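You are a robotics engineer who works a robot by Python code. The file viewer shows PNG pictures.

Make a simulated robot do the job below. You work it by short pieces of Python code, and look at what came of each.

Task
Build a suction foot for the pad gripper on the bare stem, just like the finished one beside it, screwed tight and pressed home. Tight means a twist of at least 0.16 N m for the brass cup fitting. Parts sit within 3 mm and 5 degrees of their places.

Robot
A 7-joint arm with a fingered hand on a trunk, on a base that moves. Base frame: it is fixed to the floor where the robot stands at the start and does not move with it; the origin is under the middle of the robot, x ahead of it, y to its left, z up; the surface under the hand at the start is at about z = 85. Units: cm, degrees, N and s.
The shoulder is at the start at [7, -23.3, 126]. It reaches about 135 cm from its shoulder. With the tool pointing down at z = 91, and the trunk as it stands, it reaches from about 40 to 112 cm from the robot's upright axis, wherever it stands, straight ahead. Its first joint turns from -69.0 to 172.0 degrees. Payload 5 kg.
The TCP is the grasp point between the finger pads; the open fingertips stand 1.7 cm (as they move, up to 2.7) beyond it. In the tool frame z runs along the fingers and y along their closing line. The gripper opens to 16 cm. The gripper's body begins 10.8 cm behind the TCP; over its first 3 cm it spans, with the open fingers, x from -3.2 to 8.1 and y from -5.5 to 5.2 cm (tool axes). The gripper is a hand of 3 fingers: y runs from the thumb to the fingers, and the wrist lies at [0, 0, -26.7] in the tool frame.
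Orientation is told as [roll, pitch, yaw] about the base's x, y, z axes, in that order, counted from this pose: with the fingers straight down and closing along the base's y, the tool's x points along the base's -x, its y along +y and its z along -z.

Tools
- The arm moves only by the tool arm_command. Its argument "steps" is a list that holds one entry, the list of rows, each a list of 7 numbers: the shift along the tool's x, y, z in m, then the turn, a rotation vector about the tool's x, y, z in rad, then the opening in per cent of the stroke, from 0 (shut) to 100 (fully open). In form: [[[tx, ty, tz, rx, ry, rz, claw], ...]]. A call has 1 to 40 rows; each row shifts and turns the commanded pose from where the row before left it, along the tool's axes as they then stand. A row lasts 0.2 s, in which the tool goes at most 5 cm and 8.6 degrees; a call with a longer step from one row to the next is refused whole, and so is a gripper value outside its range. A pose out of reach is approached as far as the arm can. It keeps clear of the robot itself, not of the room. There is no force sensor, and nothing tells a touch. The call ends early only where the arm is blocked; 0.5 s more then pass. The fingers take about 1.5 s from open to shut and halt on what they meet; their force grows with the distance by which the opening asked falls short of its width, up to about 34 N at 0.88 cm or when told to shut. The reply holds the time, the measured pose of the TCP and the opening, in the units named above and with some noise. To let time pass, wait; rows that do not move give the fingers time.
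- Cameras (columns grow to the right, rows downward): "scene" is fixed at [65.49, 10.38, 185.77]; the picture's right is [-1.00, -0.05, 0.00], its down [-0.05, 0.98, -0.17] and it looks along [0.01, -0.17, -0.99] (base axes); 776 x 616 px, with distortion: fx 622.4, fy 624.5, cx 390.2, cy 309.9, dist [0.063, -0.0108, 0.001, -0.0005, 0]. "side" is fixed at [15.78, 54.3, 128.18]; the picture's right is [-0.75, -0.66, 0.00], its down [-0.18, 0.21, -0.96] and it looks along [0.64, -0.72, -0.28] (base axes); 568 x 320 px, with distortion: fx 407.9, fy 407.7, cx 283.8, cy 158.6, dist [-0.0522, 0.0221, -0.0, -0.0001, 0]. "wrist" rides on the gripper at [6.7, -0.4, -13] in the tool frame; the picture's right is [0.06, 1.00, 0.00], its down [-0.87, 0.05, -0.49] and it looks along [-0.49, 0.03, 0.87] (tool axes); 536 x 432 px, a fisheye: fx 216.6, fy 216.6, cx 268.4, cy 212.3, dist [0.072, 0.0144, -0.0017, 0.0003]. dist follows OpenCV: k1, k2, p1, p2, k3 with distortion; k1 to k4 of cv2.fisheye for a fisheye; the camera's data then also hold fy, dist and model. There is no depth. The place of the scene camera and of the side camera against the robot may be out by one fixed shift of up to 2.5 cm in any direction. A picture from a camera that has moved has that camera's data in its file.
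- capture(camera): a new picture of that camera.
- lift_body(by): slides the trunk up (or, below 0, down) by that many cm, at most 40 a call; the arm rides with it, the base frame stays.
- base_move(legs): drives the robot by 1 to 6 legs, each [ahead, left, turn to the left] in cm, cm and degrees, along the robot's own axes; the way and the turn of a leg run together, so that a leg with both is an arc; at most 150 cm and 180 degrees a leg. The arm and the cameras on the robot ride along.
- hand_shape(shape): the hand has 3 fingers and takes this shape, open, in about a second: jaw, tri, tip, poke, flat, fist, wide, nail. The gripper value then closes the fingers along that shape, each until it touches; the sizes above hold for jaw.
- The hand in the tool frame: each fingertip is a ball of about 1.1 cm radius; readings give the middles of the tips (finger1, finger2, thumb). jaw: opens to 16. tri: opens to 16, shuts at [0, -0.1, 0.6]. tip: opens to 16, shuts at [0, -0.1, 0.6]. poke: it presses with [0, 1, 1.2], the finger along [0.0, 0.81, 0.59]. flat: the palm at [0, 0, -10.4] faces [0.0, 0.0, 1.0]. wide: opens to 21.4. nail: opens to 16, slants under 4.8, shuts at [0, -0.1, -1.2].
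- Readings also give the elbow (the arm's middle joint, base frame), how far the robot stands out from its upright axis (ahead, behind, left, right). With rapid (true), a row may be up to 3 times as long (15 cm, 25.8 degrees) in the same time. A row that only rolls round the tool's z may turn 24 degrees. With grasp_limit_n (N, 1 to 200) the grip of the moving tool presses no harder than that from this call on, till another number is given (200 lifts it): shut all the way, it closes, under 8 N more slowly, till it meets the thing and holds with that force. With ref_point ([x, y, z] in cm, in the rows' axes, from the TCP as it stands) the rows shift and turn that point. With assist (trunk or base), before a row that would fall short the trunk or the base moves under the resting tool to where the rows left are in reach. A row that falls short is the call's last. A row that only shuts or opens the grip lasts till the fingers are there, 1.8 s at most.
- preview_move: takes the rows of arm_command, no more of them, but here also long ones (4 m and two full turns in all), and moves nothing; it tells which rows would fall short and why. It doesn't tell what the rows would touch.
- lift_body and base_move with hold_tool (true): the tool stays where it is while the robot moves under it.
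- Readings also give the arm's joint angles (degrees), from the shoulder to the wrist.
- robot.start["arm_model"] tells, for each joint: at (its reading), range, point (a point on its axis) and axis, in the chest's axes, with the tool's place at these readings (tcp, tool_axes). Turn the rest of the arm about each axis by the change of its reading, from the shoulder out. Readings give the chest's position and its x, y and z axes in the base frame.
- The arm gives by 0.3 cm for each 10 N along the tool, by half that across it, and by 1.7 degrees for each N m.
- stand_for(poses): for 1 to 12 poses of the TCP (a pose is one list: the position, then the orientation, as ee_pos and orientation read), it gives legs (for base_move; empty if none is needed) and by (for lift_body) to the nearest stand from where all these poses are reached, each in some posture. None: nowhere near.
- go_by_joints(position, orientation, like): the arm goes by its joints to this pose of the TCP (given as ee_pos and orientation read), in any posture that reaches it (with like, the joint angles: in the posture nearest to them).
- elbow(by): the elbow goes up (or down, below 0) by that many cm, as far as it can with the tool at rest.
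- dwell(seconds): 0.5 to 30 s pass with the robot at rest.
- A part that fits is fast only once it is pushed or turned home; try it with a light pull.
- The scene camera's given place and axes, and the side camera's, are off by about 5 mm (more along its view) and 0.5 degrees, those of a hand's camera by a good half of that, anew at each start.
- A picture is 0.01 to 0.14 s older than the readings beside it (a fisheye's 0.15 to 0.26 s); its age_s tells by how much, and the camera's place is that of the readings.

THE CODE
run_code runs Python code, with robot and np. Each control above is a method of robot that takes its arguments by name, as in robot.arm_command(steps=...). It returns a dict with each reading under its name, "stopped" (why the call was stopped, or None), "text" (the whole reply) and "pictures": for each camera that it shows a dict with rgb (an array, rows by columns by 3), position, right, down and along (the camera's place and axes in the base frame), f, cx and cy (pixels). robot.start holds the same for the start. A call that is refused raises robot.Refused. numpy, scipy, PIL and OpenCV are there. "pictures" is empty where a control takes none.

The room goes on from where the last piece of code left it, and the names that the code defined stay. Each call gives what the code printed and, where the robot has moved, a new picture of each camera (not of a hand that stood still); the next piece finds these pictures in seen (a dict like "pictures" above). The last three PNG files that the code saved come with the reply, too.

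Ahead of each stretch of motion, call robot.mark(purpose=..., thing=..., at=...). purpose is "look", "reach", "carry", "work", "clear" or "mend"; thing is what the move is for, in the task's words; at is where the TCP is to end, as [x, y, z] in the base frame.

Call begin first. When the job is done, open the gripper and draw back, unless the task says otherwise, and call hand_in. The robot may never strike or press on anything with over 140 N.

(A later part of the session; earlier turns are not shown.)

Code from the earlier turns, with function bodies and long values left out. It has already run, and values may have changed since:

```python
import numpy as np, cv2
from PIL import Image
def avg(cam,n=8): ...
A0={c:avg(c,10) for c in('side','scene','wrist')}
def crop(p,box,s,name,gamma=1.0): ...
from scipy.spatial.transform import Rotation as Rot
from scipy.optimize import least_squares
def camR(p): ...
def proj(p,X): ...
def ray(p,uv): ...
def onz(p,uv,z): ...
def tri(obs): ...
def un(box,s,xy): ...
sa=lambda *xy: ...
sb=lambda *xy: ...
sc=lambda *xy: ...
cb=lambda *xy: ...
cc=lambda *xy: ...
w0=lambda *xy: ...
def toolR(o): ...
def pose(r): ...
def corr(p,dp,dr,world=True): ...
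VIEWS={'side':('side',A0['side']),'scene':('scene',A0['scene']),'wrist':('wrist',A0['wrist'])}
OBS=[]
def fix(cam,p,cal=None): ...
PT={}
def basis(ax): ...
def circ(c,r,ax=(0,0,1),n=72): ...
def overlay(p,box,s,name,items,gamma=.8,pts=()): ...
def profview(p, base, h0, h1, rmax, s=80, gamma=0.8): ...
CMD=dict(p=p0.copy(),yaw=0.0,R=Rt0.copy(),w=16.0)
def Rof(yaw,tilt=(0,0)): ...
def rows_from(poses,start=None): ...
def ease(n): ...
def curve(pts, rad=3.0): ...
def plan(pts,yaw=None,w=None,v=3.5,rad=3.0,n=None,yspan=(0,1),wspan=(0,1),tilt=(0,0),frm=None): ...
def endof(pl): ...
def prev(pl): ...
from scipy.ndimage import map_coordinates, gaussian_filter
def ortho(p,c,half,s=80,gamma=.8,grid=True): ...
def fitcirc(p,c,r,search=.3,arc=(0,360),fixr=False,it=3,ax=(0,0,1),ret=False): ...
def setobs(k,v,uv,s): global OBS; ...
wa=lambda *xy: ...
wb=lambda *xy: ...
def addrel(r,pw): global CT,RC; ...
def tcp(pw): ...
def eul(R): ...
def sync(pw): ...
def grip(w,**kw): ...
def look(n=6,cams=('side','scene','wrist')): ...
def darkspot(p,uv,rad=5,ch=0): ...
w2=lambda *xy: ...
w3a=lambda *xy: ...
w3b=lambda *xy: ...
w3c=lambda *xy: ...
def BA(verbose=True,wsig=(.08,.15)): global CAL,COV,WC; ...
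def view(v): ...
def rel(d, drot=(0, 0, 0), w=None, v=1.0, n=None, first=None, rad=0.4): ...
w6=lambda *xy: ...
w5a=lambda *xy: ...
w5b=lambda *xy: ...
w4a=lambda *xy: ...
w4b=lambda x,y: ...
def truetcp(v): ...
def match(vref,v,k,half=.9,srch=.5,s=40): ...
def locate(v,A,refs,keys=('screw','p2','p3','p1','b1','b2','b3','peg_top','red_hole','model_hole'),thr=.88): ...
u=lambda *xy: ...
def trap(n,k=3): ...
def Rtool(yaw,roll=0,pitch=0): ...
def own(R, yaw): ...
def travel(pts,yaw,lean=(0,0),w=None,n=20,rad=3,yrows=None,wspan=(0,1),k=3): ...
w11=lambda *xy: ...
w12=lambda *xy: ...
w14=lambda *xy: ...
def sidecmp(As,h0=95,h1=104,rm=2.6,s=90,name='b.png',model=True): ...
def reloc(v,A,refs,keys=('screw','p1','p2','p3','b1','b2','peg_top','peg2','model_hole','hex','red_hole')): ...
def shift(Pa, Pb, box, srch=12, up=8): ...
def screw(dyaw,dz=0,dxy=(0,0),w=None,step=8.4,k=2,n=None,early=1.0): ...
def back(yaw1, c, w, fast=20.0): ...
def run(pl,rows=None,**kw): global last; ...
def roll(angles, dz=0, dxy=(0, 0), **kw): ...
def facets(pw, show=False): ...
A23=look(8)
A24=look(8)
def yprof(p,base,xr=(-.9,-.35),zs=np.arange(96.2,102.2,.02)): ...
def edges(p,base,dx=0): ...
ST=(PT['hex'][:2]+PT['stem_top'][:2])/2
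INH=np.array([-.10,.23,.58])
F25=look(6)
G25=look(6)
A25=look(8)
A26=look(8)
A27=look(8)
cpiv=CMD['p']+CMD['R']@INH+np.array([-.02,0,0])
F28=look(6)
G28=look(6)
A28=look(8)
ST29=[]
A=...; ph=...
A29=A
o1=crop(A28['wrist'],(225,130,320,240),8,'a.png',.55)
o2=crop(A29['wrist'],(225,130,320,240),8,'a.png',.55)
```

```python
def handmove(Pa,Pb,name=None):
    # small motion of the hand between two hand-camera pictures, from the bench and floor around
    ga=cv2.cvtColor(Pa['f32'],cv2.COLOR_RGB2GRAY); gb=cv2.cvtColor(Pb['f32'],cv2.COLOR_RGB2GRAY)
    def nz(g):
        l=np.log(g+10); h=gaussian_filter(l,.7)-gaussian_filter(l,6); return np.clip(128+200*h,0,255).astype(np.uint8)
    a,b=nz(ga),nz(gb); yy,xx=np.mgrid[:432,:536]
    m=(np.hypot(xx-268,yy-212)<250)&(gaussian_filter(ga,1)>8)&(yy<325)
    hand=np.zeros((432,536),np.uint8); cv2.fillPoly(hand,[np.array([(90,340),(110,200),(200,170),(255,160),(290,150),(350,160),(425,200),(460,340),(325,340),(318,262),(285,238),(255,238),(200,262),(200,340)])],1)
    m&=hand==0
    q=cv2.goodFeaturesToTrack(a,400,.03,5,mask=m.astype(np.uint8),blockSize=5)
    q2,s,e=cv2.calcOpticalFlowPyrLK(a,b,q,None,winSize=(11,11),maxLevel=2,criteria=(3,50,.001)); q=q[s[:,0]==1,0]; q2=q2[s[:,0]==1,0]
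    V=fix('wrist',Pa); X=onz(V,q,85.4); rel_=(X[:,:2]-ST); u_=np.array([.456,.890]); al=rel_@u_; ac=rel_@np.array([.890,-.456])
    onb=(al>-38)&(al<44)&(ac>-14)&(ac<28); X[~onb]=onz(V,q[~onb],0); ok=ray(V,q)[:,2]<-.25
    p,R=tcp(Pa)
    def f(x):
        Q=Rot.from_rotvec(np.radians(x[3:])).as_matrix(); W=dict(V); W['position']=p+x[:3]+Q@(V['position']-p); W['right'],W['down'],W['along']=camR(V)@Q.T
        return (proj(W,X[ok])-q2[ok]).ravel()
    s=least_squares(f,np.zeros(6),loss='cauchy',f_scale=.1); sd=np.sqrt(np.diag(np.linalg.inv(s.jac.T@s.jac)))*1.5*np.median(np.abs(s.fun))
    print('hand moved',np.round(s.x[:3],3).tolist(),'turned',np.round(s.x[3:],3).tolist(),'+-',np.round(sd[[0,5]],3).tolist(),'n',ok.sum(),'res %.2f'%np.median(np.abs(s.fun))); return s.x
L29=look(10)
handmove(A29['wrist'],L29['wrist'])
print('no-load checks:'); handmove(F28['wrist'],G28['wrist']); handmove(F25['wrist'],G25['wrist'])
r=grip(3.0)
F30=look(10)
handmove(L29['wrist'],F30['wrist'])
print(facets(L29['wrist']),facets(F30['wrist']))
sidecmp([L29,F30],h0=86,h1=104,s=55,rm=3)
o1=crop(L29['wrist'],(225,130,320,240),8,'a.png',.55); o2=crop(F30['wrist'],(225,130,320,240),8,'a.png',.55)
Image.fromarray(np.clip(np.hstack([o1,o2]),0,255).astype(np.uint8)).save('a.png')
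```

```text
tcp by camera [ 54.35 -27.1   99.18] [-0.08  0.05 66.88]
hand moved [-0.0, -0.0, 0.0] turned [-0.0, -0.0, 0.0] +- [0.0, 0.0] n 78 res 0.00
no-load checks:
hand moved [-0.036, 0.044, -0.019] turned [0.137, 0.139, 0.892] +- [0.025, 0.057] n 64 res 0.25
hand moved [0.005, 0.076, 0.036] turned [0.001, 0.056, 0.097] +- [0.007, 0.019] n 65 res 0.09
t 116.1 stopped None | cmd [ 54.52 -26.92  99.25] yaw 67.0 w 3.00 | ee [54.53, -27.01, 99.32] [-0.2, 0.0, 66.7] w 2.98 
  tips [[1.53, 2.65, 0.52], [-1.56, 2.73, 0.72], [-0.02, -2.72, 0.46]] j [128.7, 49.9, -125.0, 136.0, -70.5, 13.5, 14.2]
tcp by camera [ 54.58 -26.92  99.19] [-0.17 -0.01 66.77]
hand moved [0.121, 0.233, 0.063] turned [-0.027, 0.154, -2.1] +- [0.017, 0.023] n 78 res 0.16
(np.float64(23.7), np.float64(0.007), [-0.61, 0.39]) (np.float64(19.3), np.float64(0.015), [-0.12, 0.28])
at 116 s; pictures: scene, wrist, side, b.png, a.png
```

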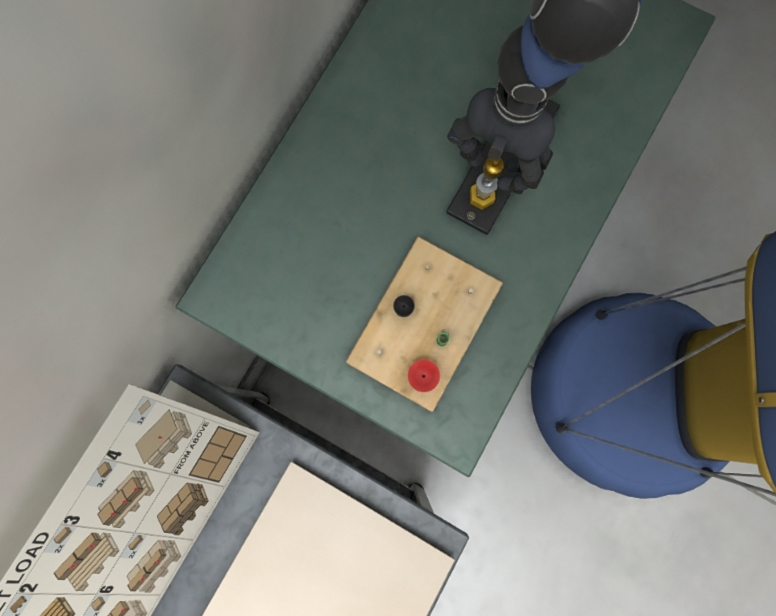

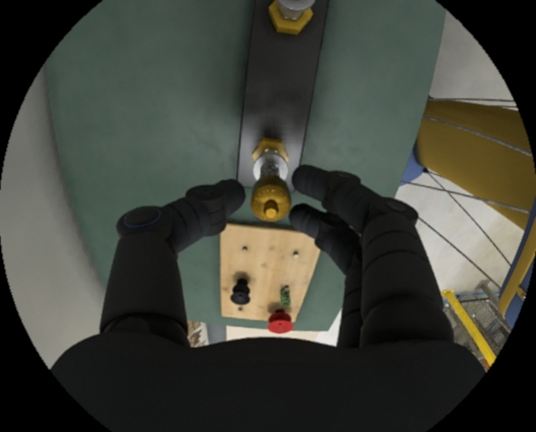

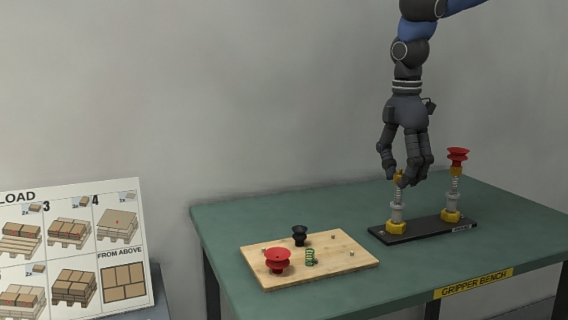

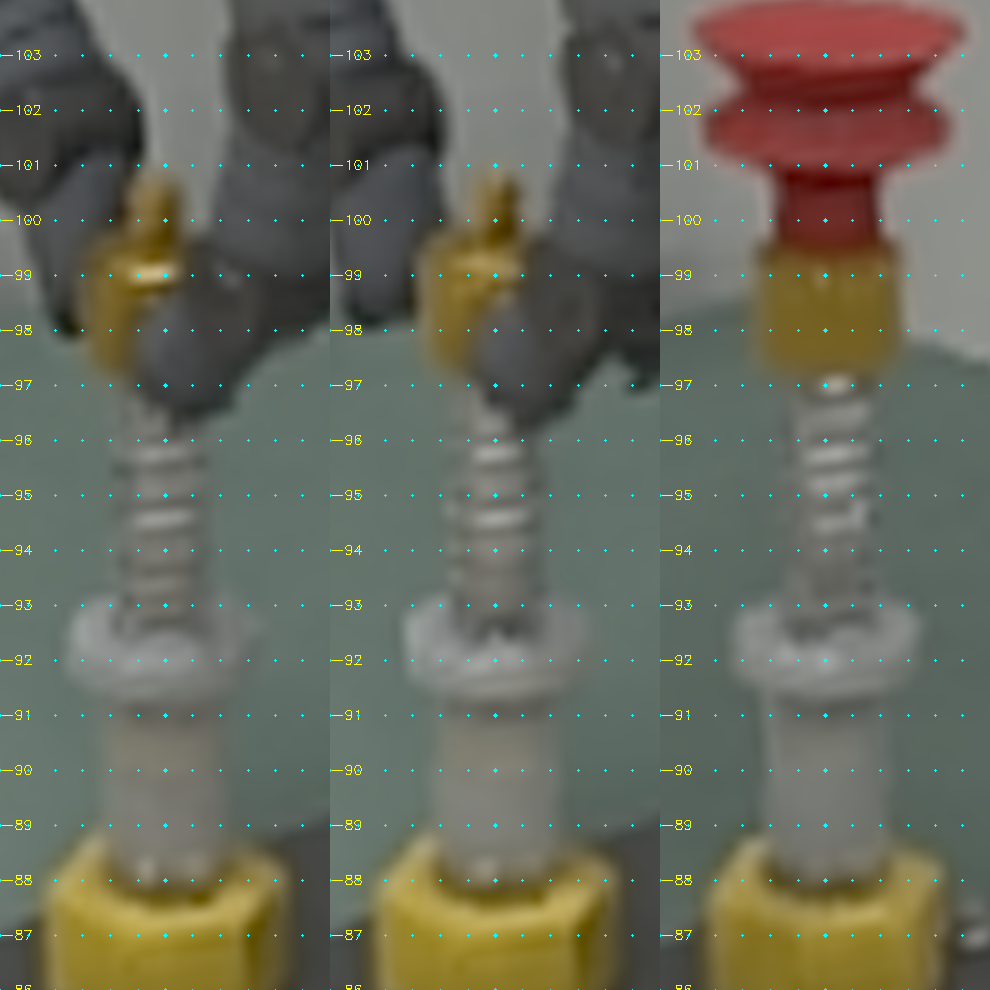

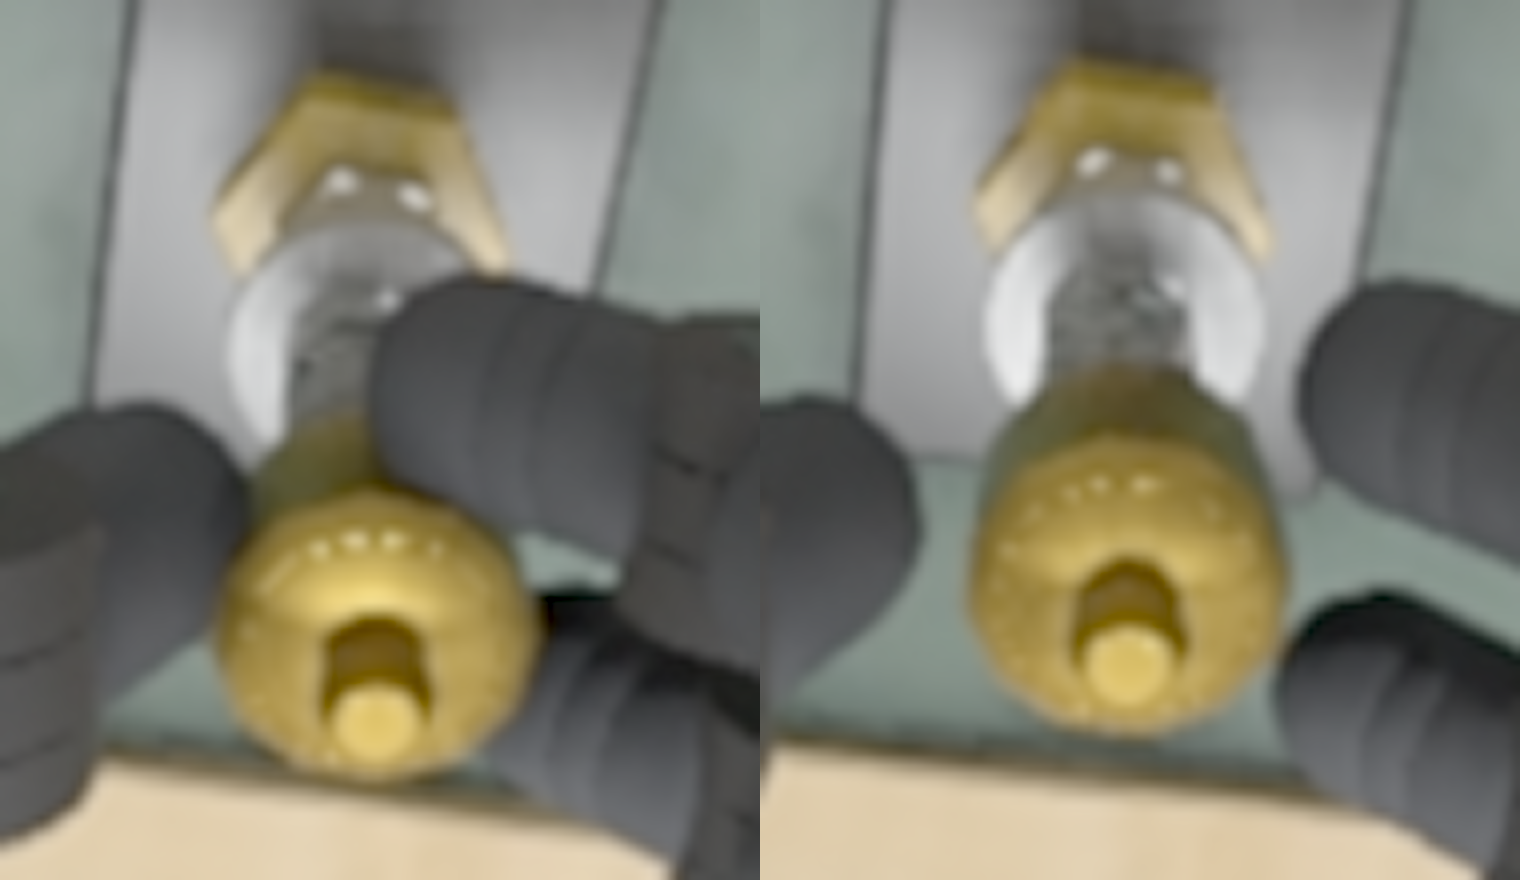

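```python
print('ages',[round(A['wrist']['age_s'],2) for A in(A23,A24,A25,A27,A28,A29,L29,F28,F25)])
def handmove(Pa,Pb,guess=np.zeros(6),quiet=False):
    def nz(P):
        g=cv2.cvtColor(P['f32'],cv2.COLOR_RGB2GRAY); l=np.log(g+10); return np.clip(128+200*(gaussian_filter(l,.7)-gaussian_filter(l,6)),0,255).astype(np.uint8),g
    (a,ga),(b,gb)=nz(Pa),nz(Pb); yy,xx=np.mgrid[:432,:536]
    m=(np.hypot(xx-268,yy-212)<250)&(yy<325)
    hand=np.zeros((432,536),np.uint8); cv2.fillPoly(hand,[np.array([(90,340),(110,200),(200,170),(250,135),(290,135),(350,160),(425,200),(460,340),(325,340),(318,262),(285,238),(255,238),(200,262),(200,340)])],1)
    m&=hand==0; V=fix('wrist',Pa); p,R=tcp(Pa)
    def inpoly(X,names):
        poly=np.array([PT[n][:2] if isinstance(n,str) else n[:2] for n in names],np.float32); import matplotlib.path as mp
        return mp.Path(poly).contains_points(X[:,:2])
    def quad(X,a_,b_,c_,pad):
        e1=b_[:2]-a_[:2]; e2=c_[:2]-b_[:2]; l1,l2=np.linalg.norm(e1),np.linalg.norm(e2); d=X[:,:2]-a_[:2]; s=d@e1/l1; t=d@e2/l2
        return (s>-pad)&(s<l1+pad)&(t>-pad)&(t<l2+pad)
    def world(q):
        v=ray(V,q); v[:,2]=np.minimum(v[:,2],-.05); o=V['position']; Z=lambda z:o+v*((z-o[2])/v[:,2])[:,None]
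        X=Z(85.05); d=X[:,:2]-ST; al=d@np.array([.456,.890]); ac=d@np.array([.890,-.456]); onb=(al>-32)&(al<43)&(ac>-18)&(ac<33)
        X[~onb]=Z(0)[~onb]; k=quad(Z(86.03),PT['b1'],PT['b2'],PT['b3'],.8); X[k]=Z(86.03)[k]; k=quad(Z(85.85),PT['p1'],PT['p2'],PT['p3'],.8); X[k]=Z(85.85)[k]; return X
    def cam(x):
        Q=Rot.from_rotvec(np.radians(x[3:])).as_matrix(); W=dict(V); W['position']=p+x[:3]+Q@(V['position']-p); W['right'],W['down'],W['along']=camR(V)@Q.T; return W
    G=np.c_[xx.ravel(),yy.ravel()].astype(float); mp_=proj(cam(np.array(guess,float)),world(G)).reshape(432,536,2).astype(np.float32)
    bw=cv2.remap(b,mp_[...,0],mp_[...,1],cv2.INTER_CUBIC); m&=cv2.remap(m.astype(np.uint8),mp_[...,0],mp_[...,1],cv2.INTER_NEAREST)>0
    q=cv2.goodFeaturesToTrack(a,500,.02,4,mask=m.astype(np.uint8),blockSize=5)
    q2,s,e=cv2.calcOpticalFlowPyrLK(a,bw,q,None,winSize=(11,11),maxLevel=1,criteria=(3,50,.001)); q=q[s[:,0]==1,0]; q2=q2[s[:,0]==1,0]
    q2=np.stack([map_coordinates(mp_[...,j],[q2[:,1],q2[:,0]],order=1) for j in(0,1)],1); X=world(q); ok=ray(V,q)[:,2]<-.25
    s=least_squares(lambda x:(proj(cam(x),X[ok])-q2[ok]).ravel(),np.array(guess,float),loss='cauchy',f_scale=.1); sd=np.sqrt(np.diag(np.linalg.inv(s.jac.T@s.jac)))*1.5*np.median(np.abs(s.fun))
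    if not quiet: print('hand moved',np.round(s.x[:3],3).tolist(),'turned',np.round(s.x[3:],3).tolist(),'+-',np.round(sd[[0,5]],3).tolist(),'n',ok.sum(),'res %.2f'%np.median(np.abs(s.fun)))
    return s.x
handmove(L29['wrist'],F30['wrist'],[0,0,0,0,0,-2])
r=grip(1.15,grasp_limit_n=22)
G31=look(10); handmove(F30['wrist'],G31['wrist']); pc=CMD['p'].copy()
r=roll([2,4,4,3,1,0,0])
A31=look(10); print('asked',CMD['p']-pc,-14)
handmove(G31['wrist'],A31['wrist'],[*(CMD['p']-pc),0,0,-14])
print(facets(F30['wrist']),facets(G31['wrist']),facets(A31['wrist']))
sidecmp([F30,A31],h0=86,h1=104,s=55,rm=3)
o1=crop(G31['wrist'],(225,130,320,240),8,'a.png',.55); o2=crop(A31['wrist'],(225,130,320,240),8,'a.png',.55)
Image.fromarray(np.clip(np.hstack([o1,o2]),0,255).astype(np.uint8)).save('a.png')
```

```text
ages [0.21, 0.18, 0.22, 0.21, 0.2, 0.21, 0.21, 0.18, 0.21]
hand moved [0.112, 0.208, 0.037] turned [0.012, 0.141, -2.092] +- [0.016, 0.019] n 96 res 0.14
t 118.0 stopped None | cmd [ 54.52 -26.92  99.25] yaw 67.0 w 1.15 | ee [54.53, -27.02, 99.32] [-0.2, 0.0, 66.8] w 1.77 
  tips [[1.48, 1.76, 0.48], [-1.51, 1.88, 0.62], [0.03, -1.95, 0.44]] j [128.7, 49.9, -125.0, 136.0, -70.5, 13.5, 14.1]
tcp by camera [ 54.58 -26.93  99.19] [-0.14 -0.03 66.81]
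hand moved [-0.009, -0.012, -0.083] turned [0.029, 0.011, 0.059] +- [0.009, 0.009] n 99 res 0.09
t 119.5 stopped None | cmd [ 54.47 -26.95  99.25] yaw 53.0 w 1.15 | ee [54.45, -27.01, 99.25] [-0.2, 0.1, 53.6] w 1.73 
  tips [[1.51, 1.64, 0.48], [-1.51, 1.88, 0.62], [0.04, -1.74, 0.33]] j [128.7, 49.8, -125.0, 135.9, -70.6, 13.6, 27.3]
tcp by camera [ 54.64 -26.9   99.33] [-0.19 -0.02 53.57]
asked [-0.05 -0.04  0.  ] -14
hand moved [-0.07, -0.046, 0.152] turned [0.077, 0.065, -13.227] +- [0.069, 0.095] n 68 res 0.36
(np.float64(19.3), np.float64(0.015), [-0.13, 0.28]) (np.float64(20.7), np.float64(0.01), [-0.18, 0.46]) (np.float64(13.1), np.float64(0.013), [-0.17, 0.45])
at 120 s; pictures: scene, wrist, side, b.png, a.png
```

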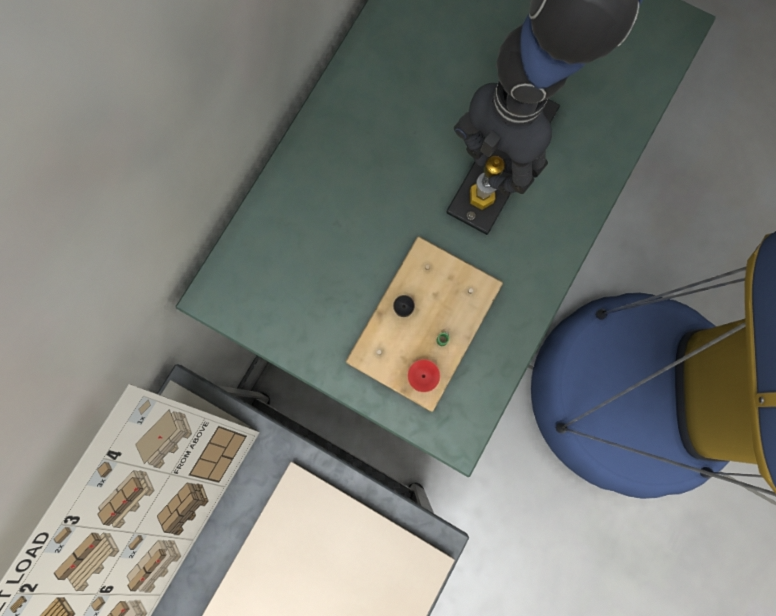

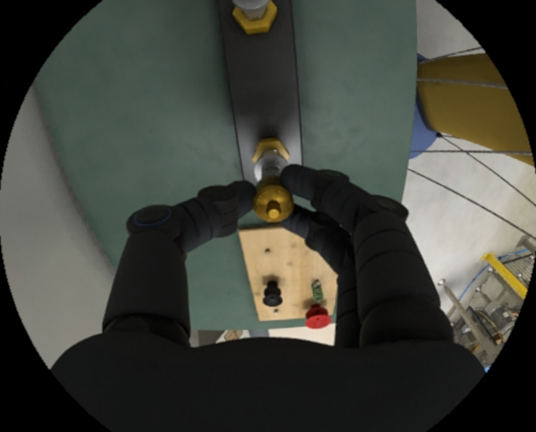

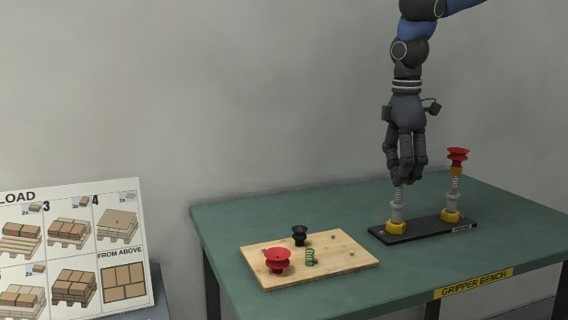

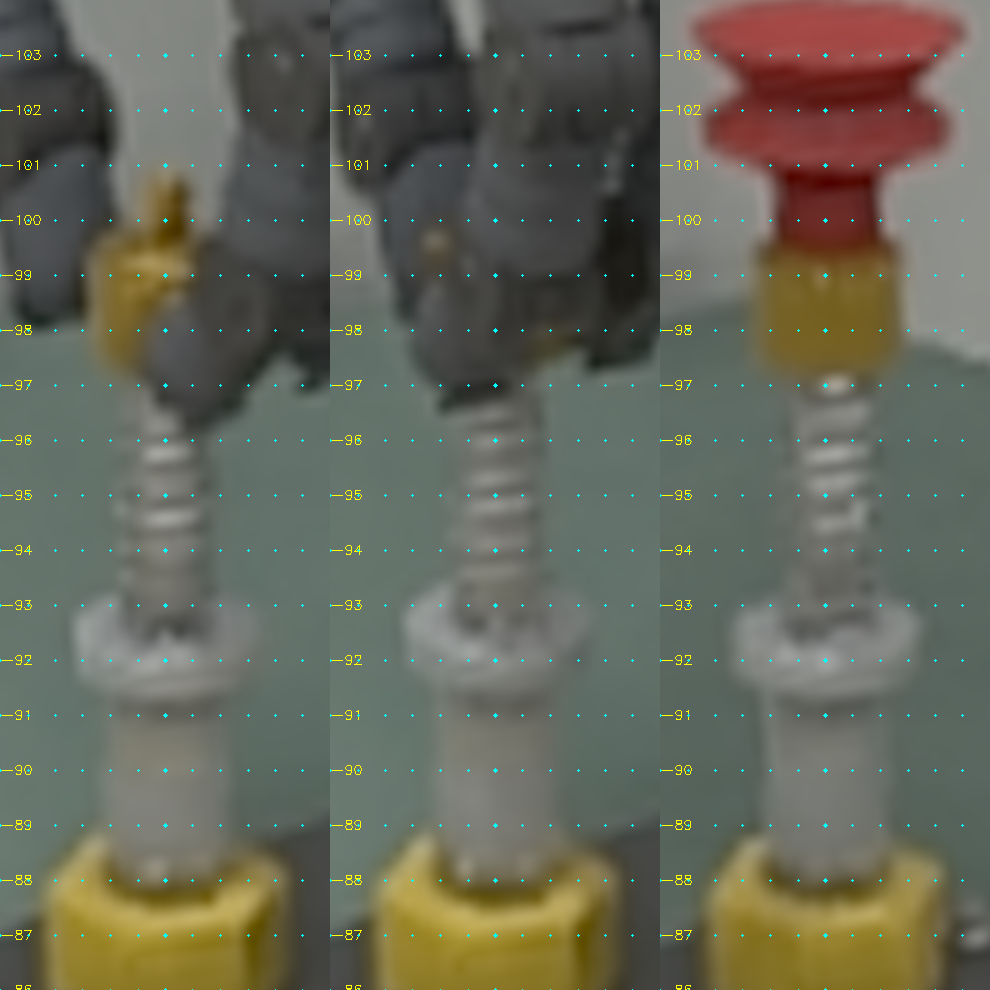

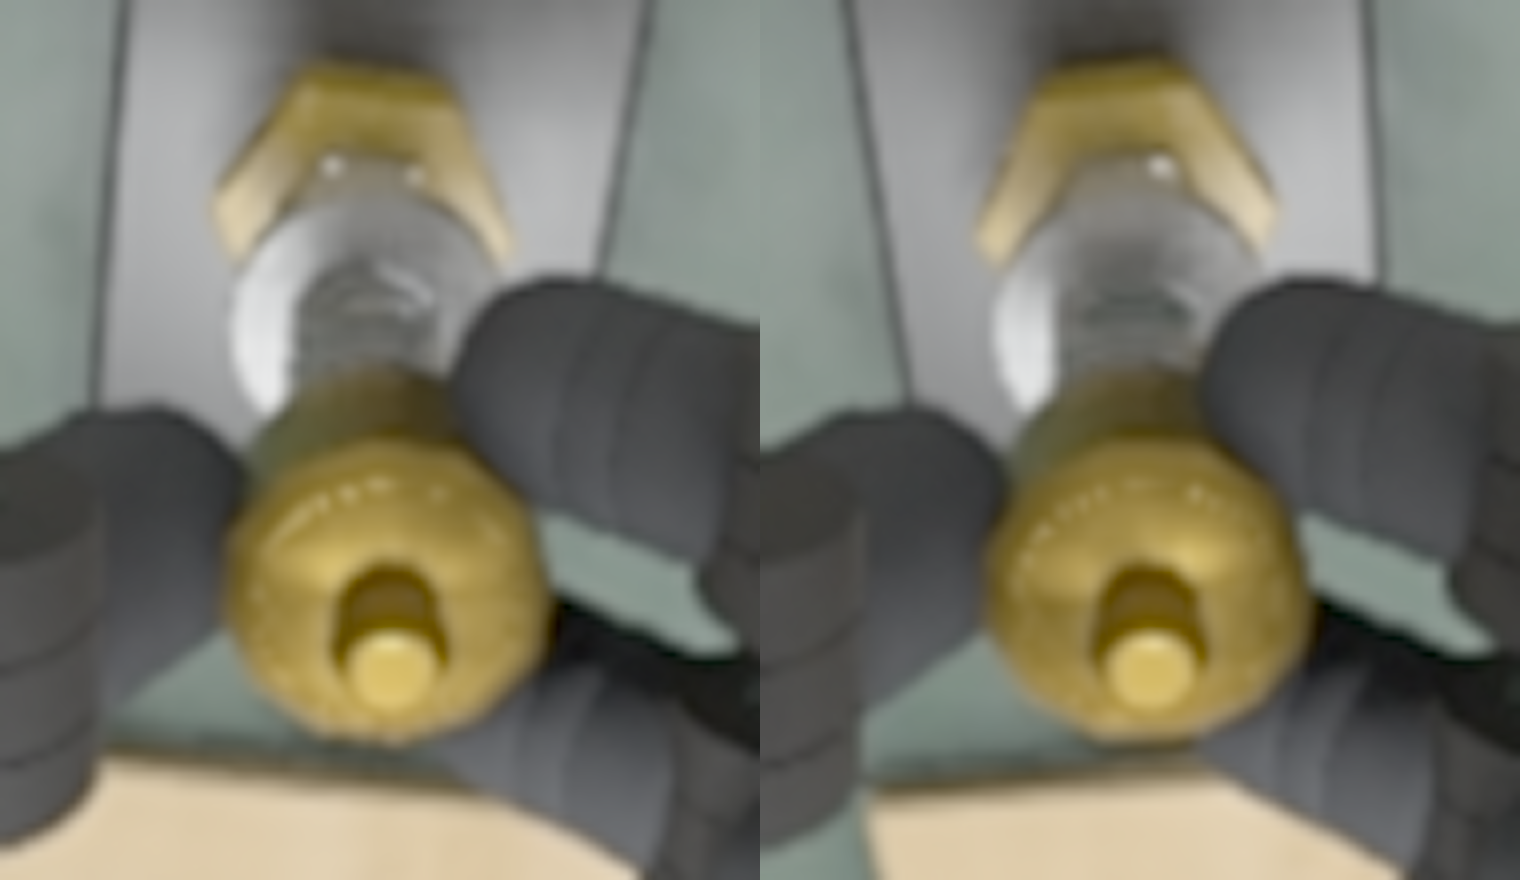

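```python
robot.mark(purpose='clear',thing='brass cup fitting',at=[54.5,-26.9,104])
r=grip(4.0)
F32=look(8); handmove(A31['wrist'],F32['wrist'],[0,0,0,0,0,-.7]); print(facets(A31['wrist']),facets(F32['wrist']))
CMD.update(p=np.array([54.50,-26.95,99.27]),R=toolR([-.18,0,52.85]),yaw=52.85)
CUP=np.array([*((PT['red_rim']+PT['red_hole'])/2)[:2],88.9]); INC=np.array([-.05,.12,.57]); Rg=Rtool(85,1.6); gp=CUP-Rg@INC; print(PT['red_rim'],gp)
robot.mark(purpose='reach',thing='red suction cup',at=gp.round(1).tolist())
p=CMD['p']
r=run(travel([(p[0],p[1],106),(gp[0]-.6,gp[1]-2,100),(gp[0],gp[1],97),(gp[0],gp[1],93.0)],85,(1.6,0),w=6.0,n=18,yrows=(4,16),rad=3,wspan=(.25,.7)))
A32=look(8)
W=fix('wrist',A32['wrist'])
overlay(W,(100,0,440,290),3.6,'a.png',[],.6,pts=[PT[k] for k in PT if k not in('brass_top','brass2','spring_top','bush_top')])
sidecmp([F30,A32],h0=86,h1=104,s=55,rm=3)
print(edges(fix('side',A32['side']),(*ST,0)),edges(fix('side',A32['side']),PT['model_rim']))
```

```text
t 121.5 stopped None | cmd [ 54.47 -26.95  99.25] yaw 53.0 w 4.00 | ee [54.51, -27.14, 99.34] [-0.1, 0.1, 52.8] w 4.01 
  tips [[1.43, 3.09, 0.64], [-1.45, 3.12, 0.59], [-0.1, -3.24, 0.48]] j [128.7, 49.9, -124.9, 135.9, -70.7, 13.7, 28.0]
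tcp by camera [ 54.5  -26.98  99.23] [-0.05  0.12 52.81]
hand moved [-0.014, 0.047, 0.088] turned [0.01, 0.1, -0.723] +- [0.014, 0.014] n 106 res 0.12
(np.float64(13.1), np.float64(0.013), [-0.17, 0.46]) (np.float64(12.3), np.float64(0.016), [-0.05, 0.31])
[62.79  3.65 89.86] [62.92  3.59 89.47]
max step cm 2.86 deg 3.58
t 125.5 stopped None | cmd [62.92  3.59 93.  ] yaw 85.0 w 6.00 | ee [62.72, 3.67, 92.94] [1.6, 0.1, 85.0] w 5.95 
  tips [[1.52, 4.01, 0.76], [-1.55, 4.05, 0.67], [0.0, -4.25, 0.52]] j [115.9, 14.6, -118.3, 115.5, -60.3, 15.2, 13.3]
tcp by camera [62.75  3.58 92.98] [ 1.68  0.11 84.95]
[ 97.22  97.2  100.84] [ 97.22  97.2  102.  ]
at 125 s; pictures: scene, wrist, side, a.png, b.png
```

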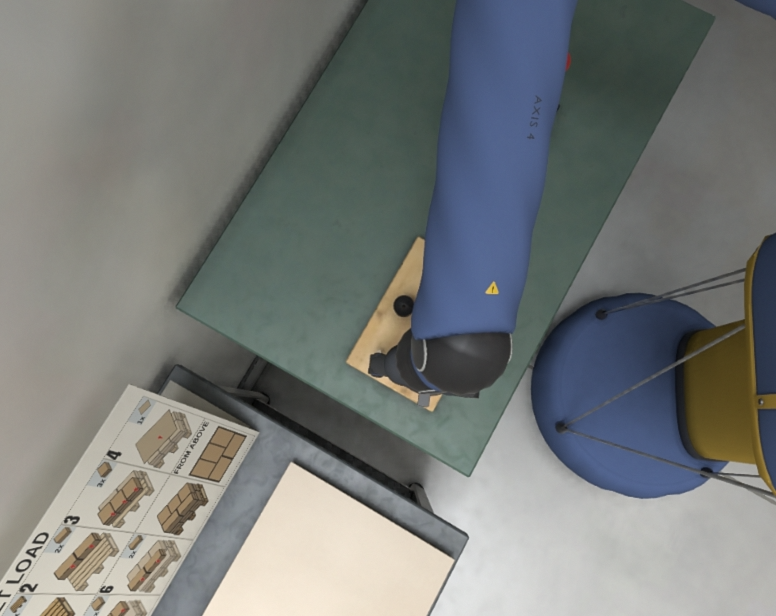

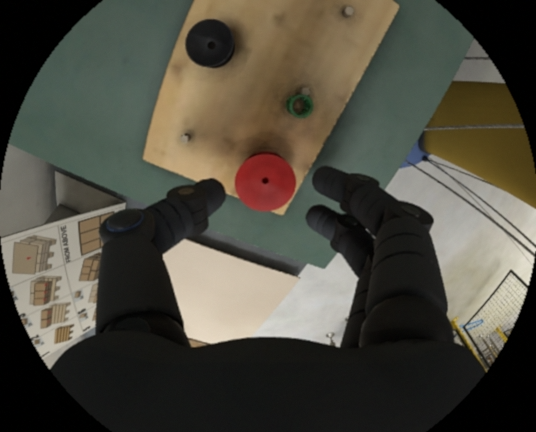

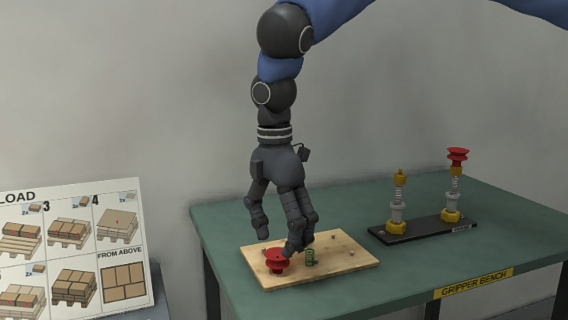

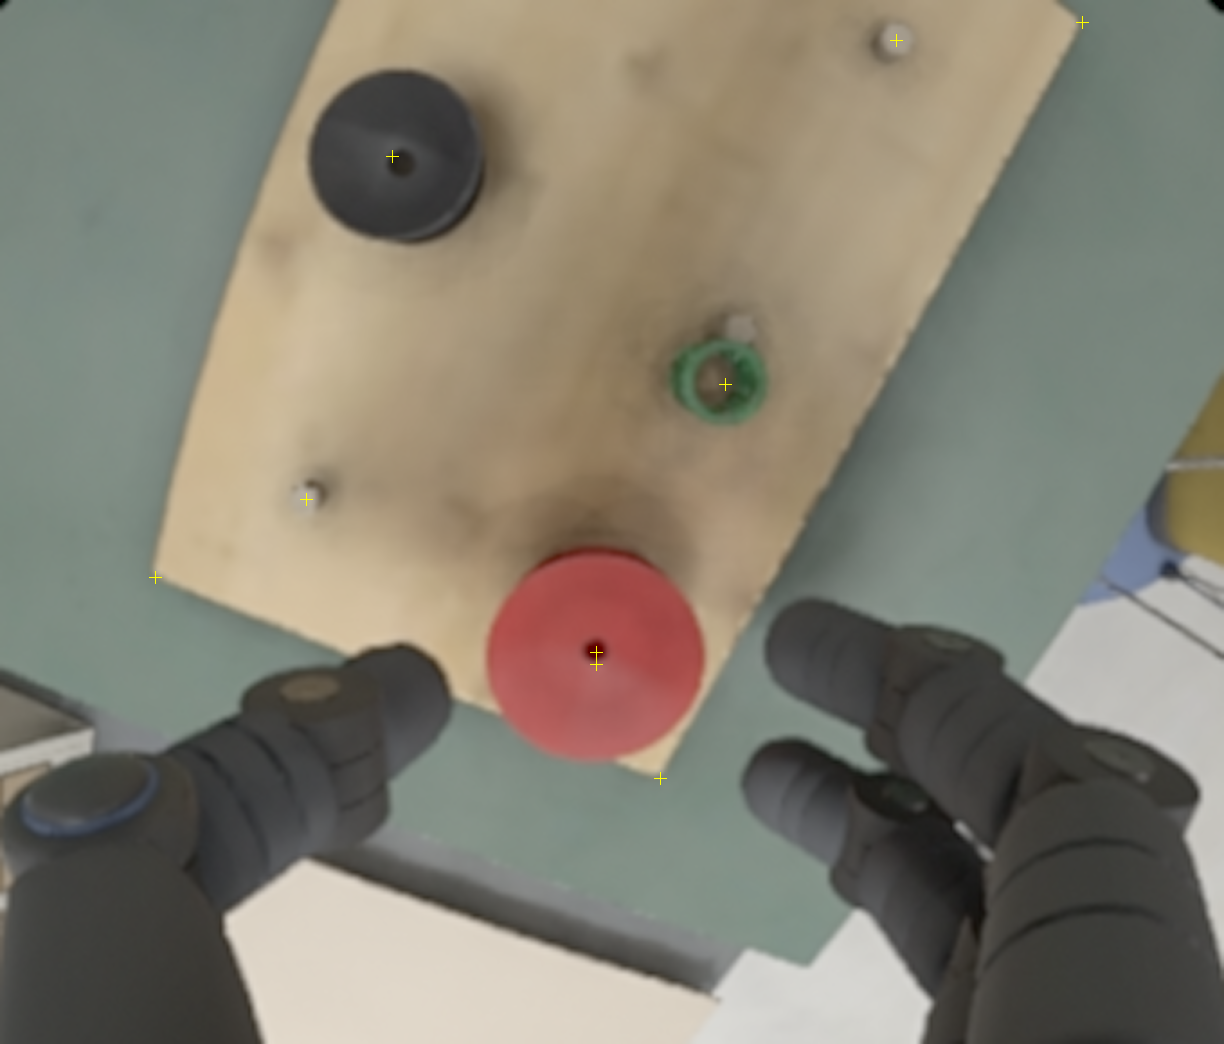

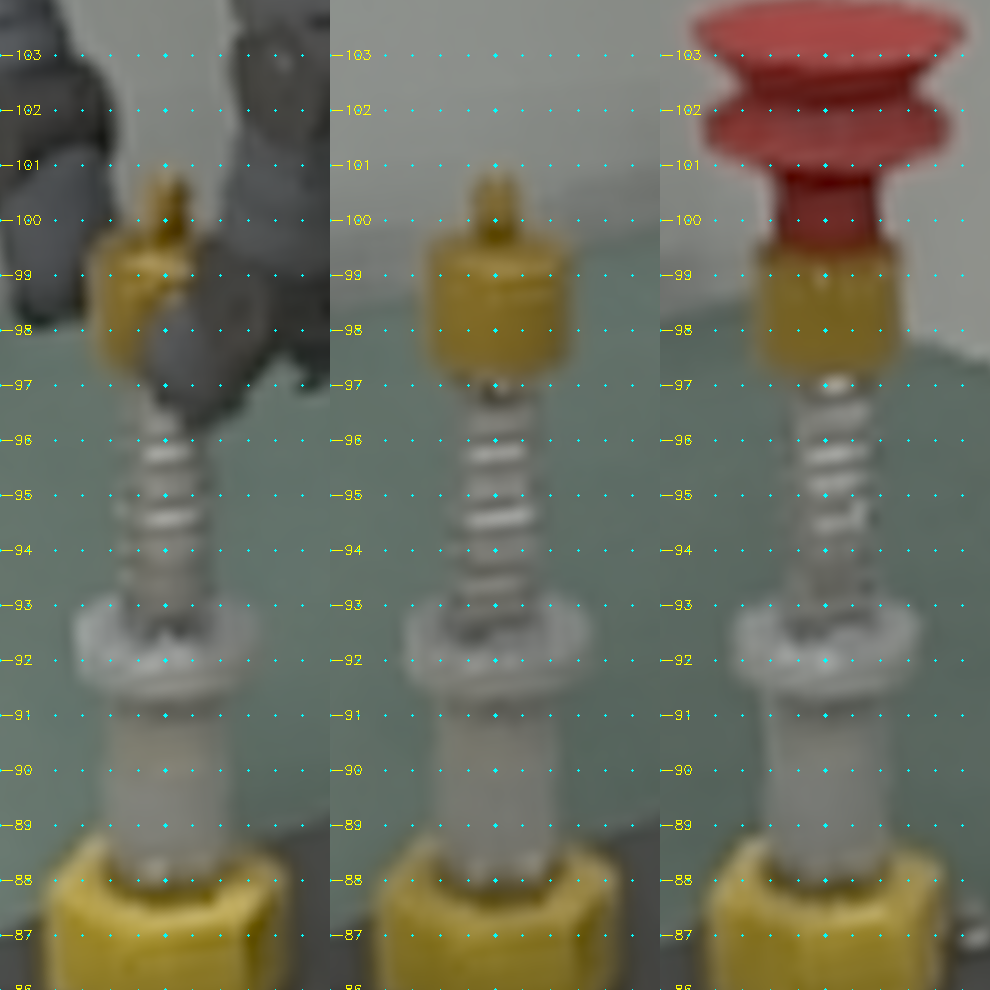

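```python
w32=lambda *xy: un((100,0),3.6,xy)
VIEWS['w32']=('wrist',A32['wrist'])
for k,uv,s in[('b2',w32(1083,22),.8),('b4',w32(152,577),.8),('b3',w32(661,778),.8),('peg_top',w32(896,41),.3),('peg3',w32(307,498),.3),('green_top',w32(726,383),.3)]: setobs(k,'w32',uv,s)
setobs('red_hole','w32',darkspot(A32['wrist'],w32(596,651),5),.2)
V=fix('wrist',A32['wrist']); c,r_,e=fitcirc(V,PT['red_rim'],2.48,search=.15,arc=(-30,200)); print(c,r_,e); setobs('red_rim','w32',proj(V,c)[0],.25)
BA(False); pt,Rt=truetcp('w32'); print(pt,eul(Rt),PT['red_rim'],PT['red_hole'])
CUP=np.array([*((PT['red_rim']+PT['red_hole'])/2)[:2],PT['red_rim'][2]-.98]); gp=CUP-Rg@INC; d=gp-pt; print(gp,d)
assert np.abs(d[:2]).max()<.5
r=run(rel(d,first=(d[0],d[1],-1.0),v=1.2))
B33=look(4,('wrist',))
red=ortho(fix('wrist',B33['wrist']),PT['red_rim'],1.5,20,1,False).astype(float).mean((0,1)); print(red)
if red[0]>2*red[1]: r=grip(0,grasp_limit_n=10)
A33=look(6)
o1=crop(B33['wrist'],(200,130,345,260),5,'a.png',.55); o2=crop(A33['wrist'],(200,130,345,260),5,'a.png',.55)
Image.fromarray(np.clip(np.hstack([o1,o2]),0,255).astype(np.uint8)).save('a.png')
Image.fromarray(np.hstack([profview(fix('side',A['side']),CUP,85,94,4.5,75,.7) for A in(A0,A33)])).save('b.png')
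```

```text
[62.82  3.66 89.86] 2.481363614454348 0.011682131773446347
[62.74  3.59 92.99] [ 1.68  0.12 85.05] [62.79  3.65 89.87] [62.79  3.65 89.08]
[62.93  3.59 89.45] [ 0.19  0.   -3.54]
t 126.7 stopped None | cmd [63.11  3.59 89.46] yaw 85.0 w 6.00 | ee [63.23, 3.43, 89.46] [1.6, 0.1, 85.0] w 5.91 
  tips [[1.52, 4.01, 0.76], [-1.55, 4.05, 0.67], [0.0, -4.25, 0.52]] j [113.1, 14.1, -119.6, 114.4, -59.6, 12.4, 12.5]
tcp by camera [63.21  3.6  89.58] [ 1.54  0.04 85.  ]
[116.69  36.77  34.87]
t 128.4 stopped None | cmd [63.11  3.59 89.46] yaw 85.0 w 0.00 | ee [63.22, 3.45, 89.5] [1.6, 0.1, 85.0] w 3.53 
  tips [[1.5, 2.74, 0.57], [-1.55, 2.75, 0.64], [0.07, -2.86, 0.47]] j [113.1, 14.1, -119.6, 114.4, -59.6, 12.5, 12.5]
tcp by camera [63.2   3.61 89.62] [ 1.57  0.01 84.99]
at 128 s; pictures: scene, wrist, side, a.png, b.png
```

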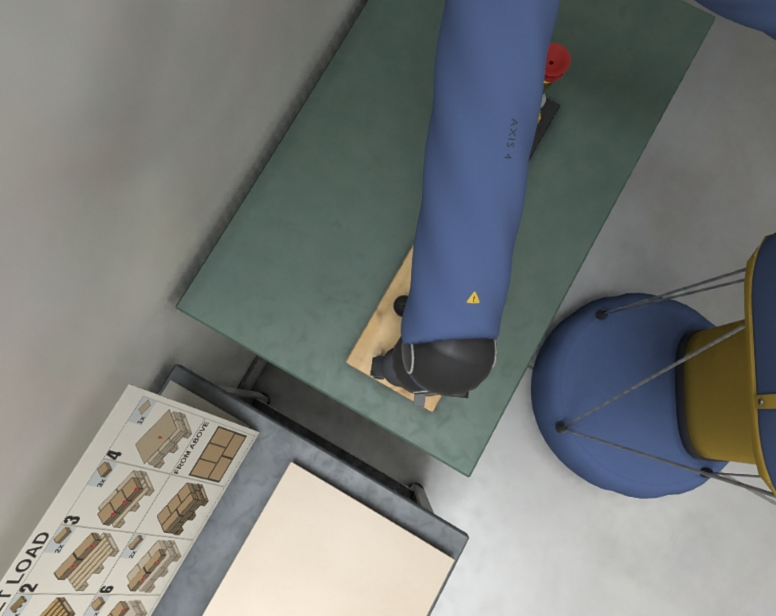

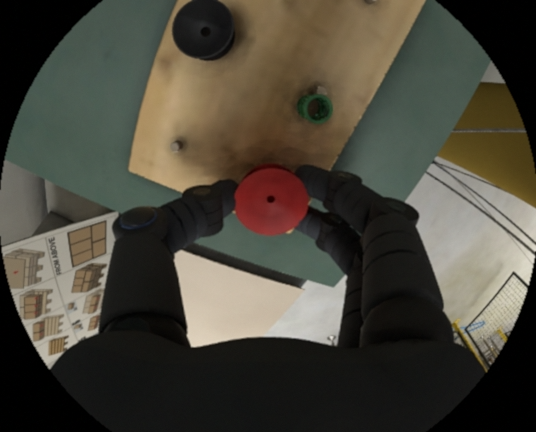

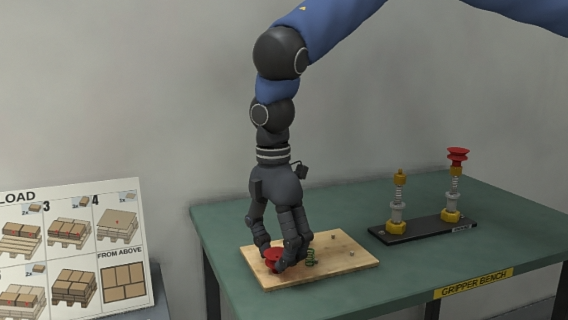

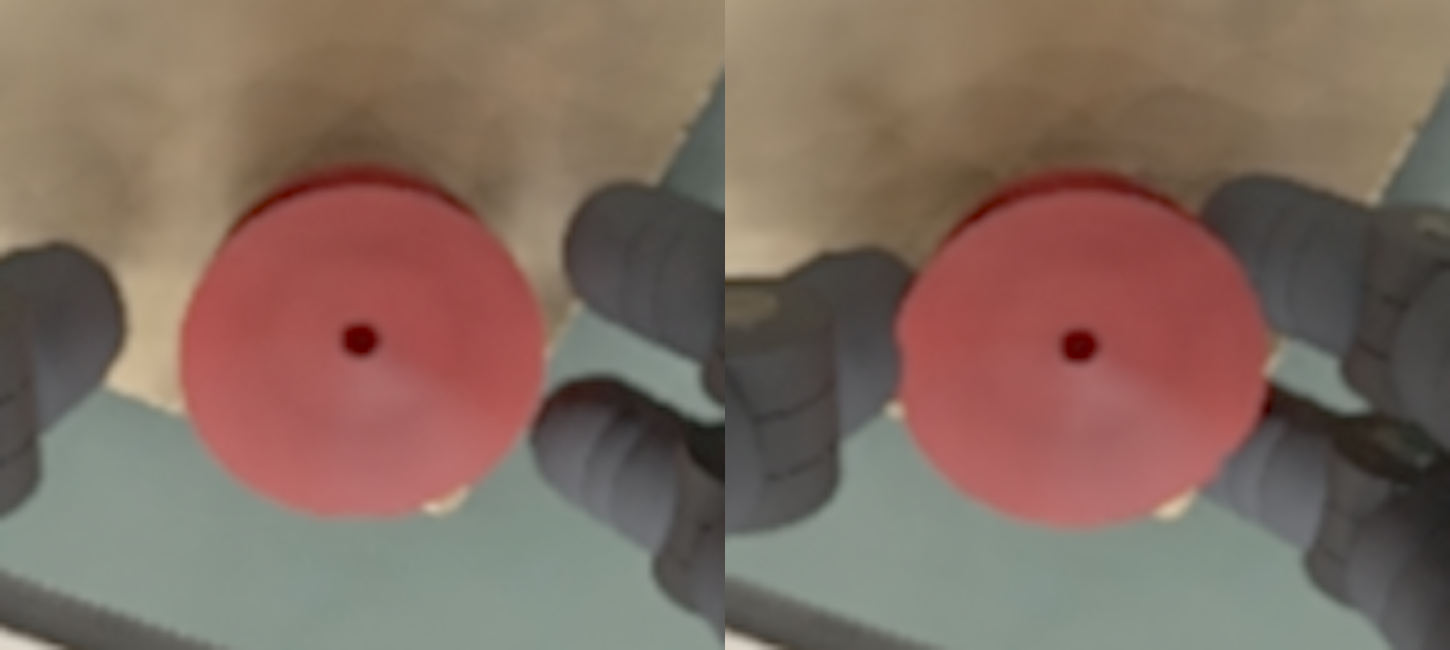

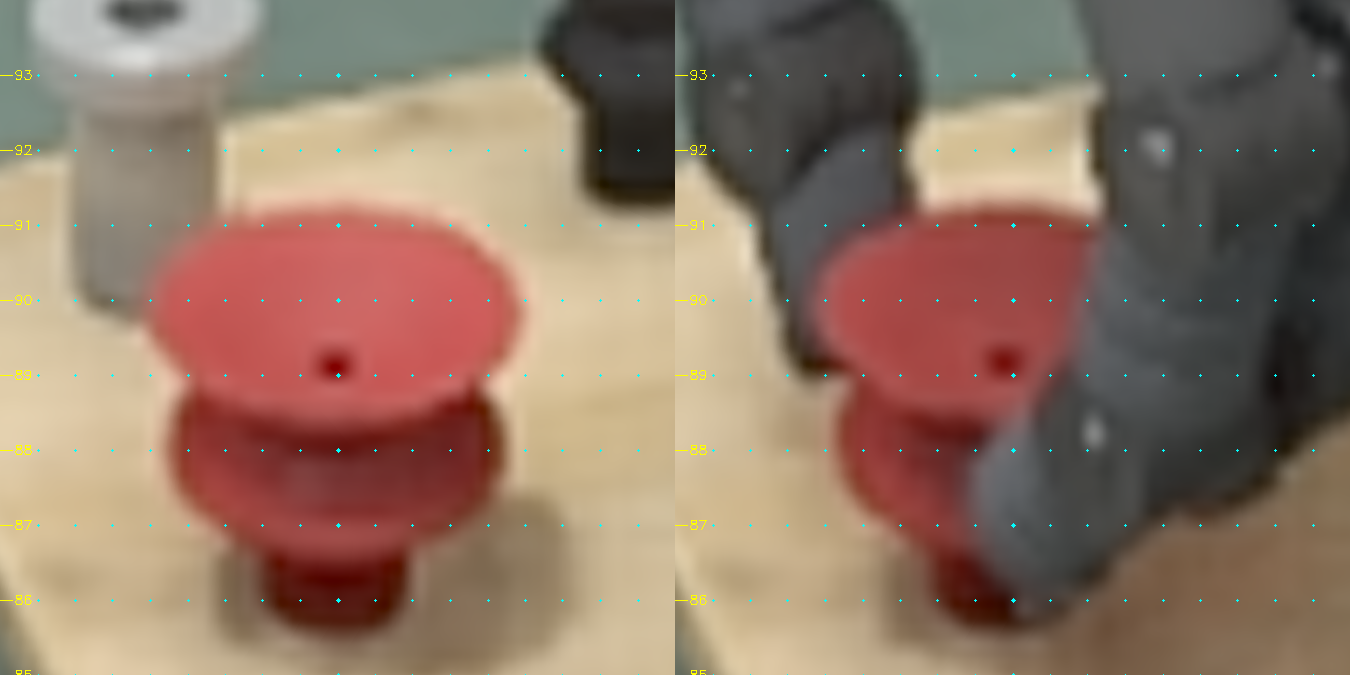

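```python
locate('w33',A33,['w32'],keys=('b4','peg3','green_top','black_rim','peg_top')); 
OBS[:]=[o for o in OBS if not(o[1]=='w33' and o[0] in('green_top','black_rim'))]
V=fix('wrist',A33['wrist']); c,r_,e=fitcirc(V,PT['black_rim'],1.66,search=.2,arc=(200,400)); setobs('black_rim','w33',proj(V,c)[0],.4)
BA(False); pt,Rt=truetcp('w33'); V=view('w33')
rim33,r_,e=fitcirc(V,onz(V,un((200,130),5,(360,358)),PT['red_rim'][2]+.05)[0],2.48,search=.15); print(pt,eul(Rt),rim33,r_,e)
RIMT=Rt.T@(rim33-pt); print('rim in tool',RIMT)
CMD.update(p=pt,R=Rt,yaw=eul(Rt)[2])
ST=(PT['hex'][:2]+PT['stem_top'][:2])/2
Rg=Rtool(120,1.6); hp=np.array([*ST,101.55+3.83])-Rg@RIMT+[.12,0,0]; print(hp)
robot.mark(purpose='carry',thing='red suction cup onto the barb of the fitting',at=[round(hp[0],1),round(hp[1],1),103.0])
r=run(travel([(pt[0],pt[1],97),(hp[0]+1,hp[1]+3.5,107.2),(hp[0],hp[1],107),hp],120,(1.6,0),n=20,yrows=(4,17),rad=3))
A34=look(8)
sidecmp([A32,A34],h0=96,h1=108,s=75,rm=3.2)
crop(A34['wrist'],(150,40,536,270),3.6,'a.png',.6)
```

```text
w33 {'b4': 0.99, 'peg3': 0.95, 'green_top': 0.91}
[63.18  3.58 89.49] [ 1.65  0.07 85.  ] [62.88  3.64 89.92] 2.5100008444493866 0.008989357273736065
rim in tool [-0.03  0.31 -0.42]
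[ 54.67 -26.6  104.96]
max step cm 2.58 deg 3.50
t 132.8 stopped None | cmd [ 54.67 -26.6  104.96] yaw 120.0 w 0.00 | ee [54.48, -26.62, 104.9] [1.4, 0.1, 119.6] w 3.47 
  tips [[1.5, 2.66, 0.6], [-1.5, 2.61, 0.69], [0.07, -2.86, 0.47]] j [136.8, 47.2, -127.4, 134.7, -69.9, 21.8, -39.0]
tcp by camera [ 54.62 -26.61 104.82] [  1.54   0.21 119.68]
at 133 s; pictures: scene, wrist, side, b.png, a.png
```

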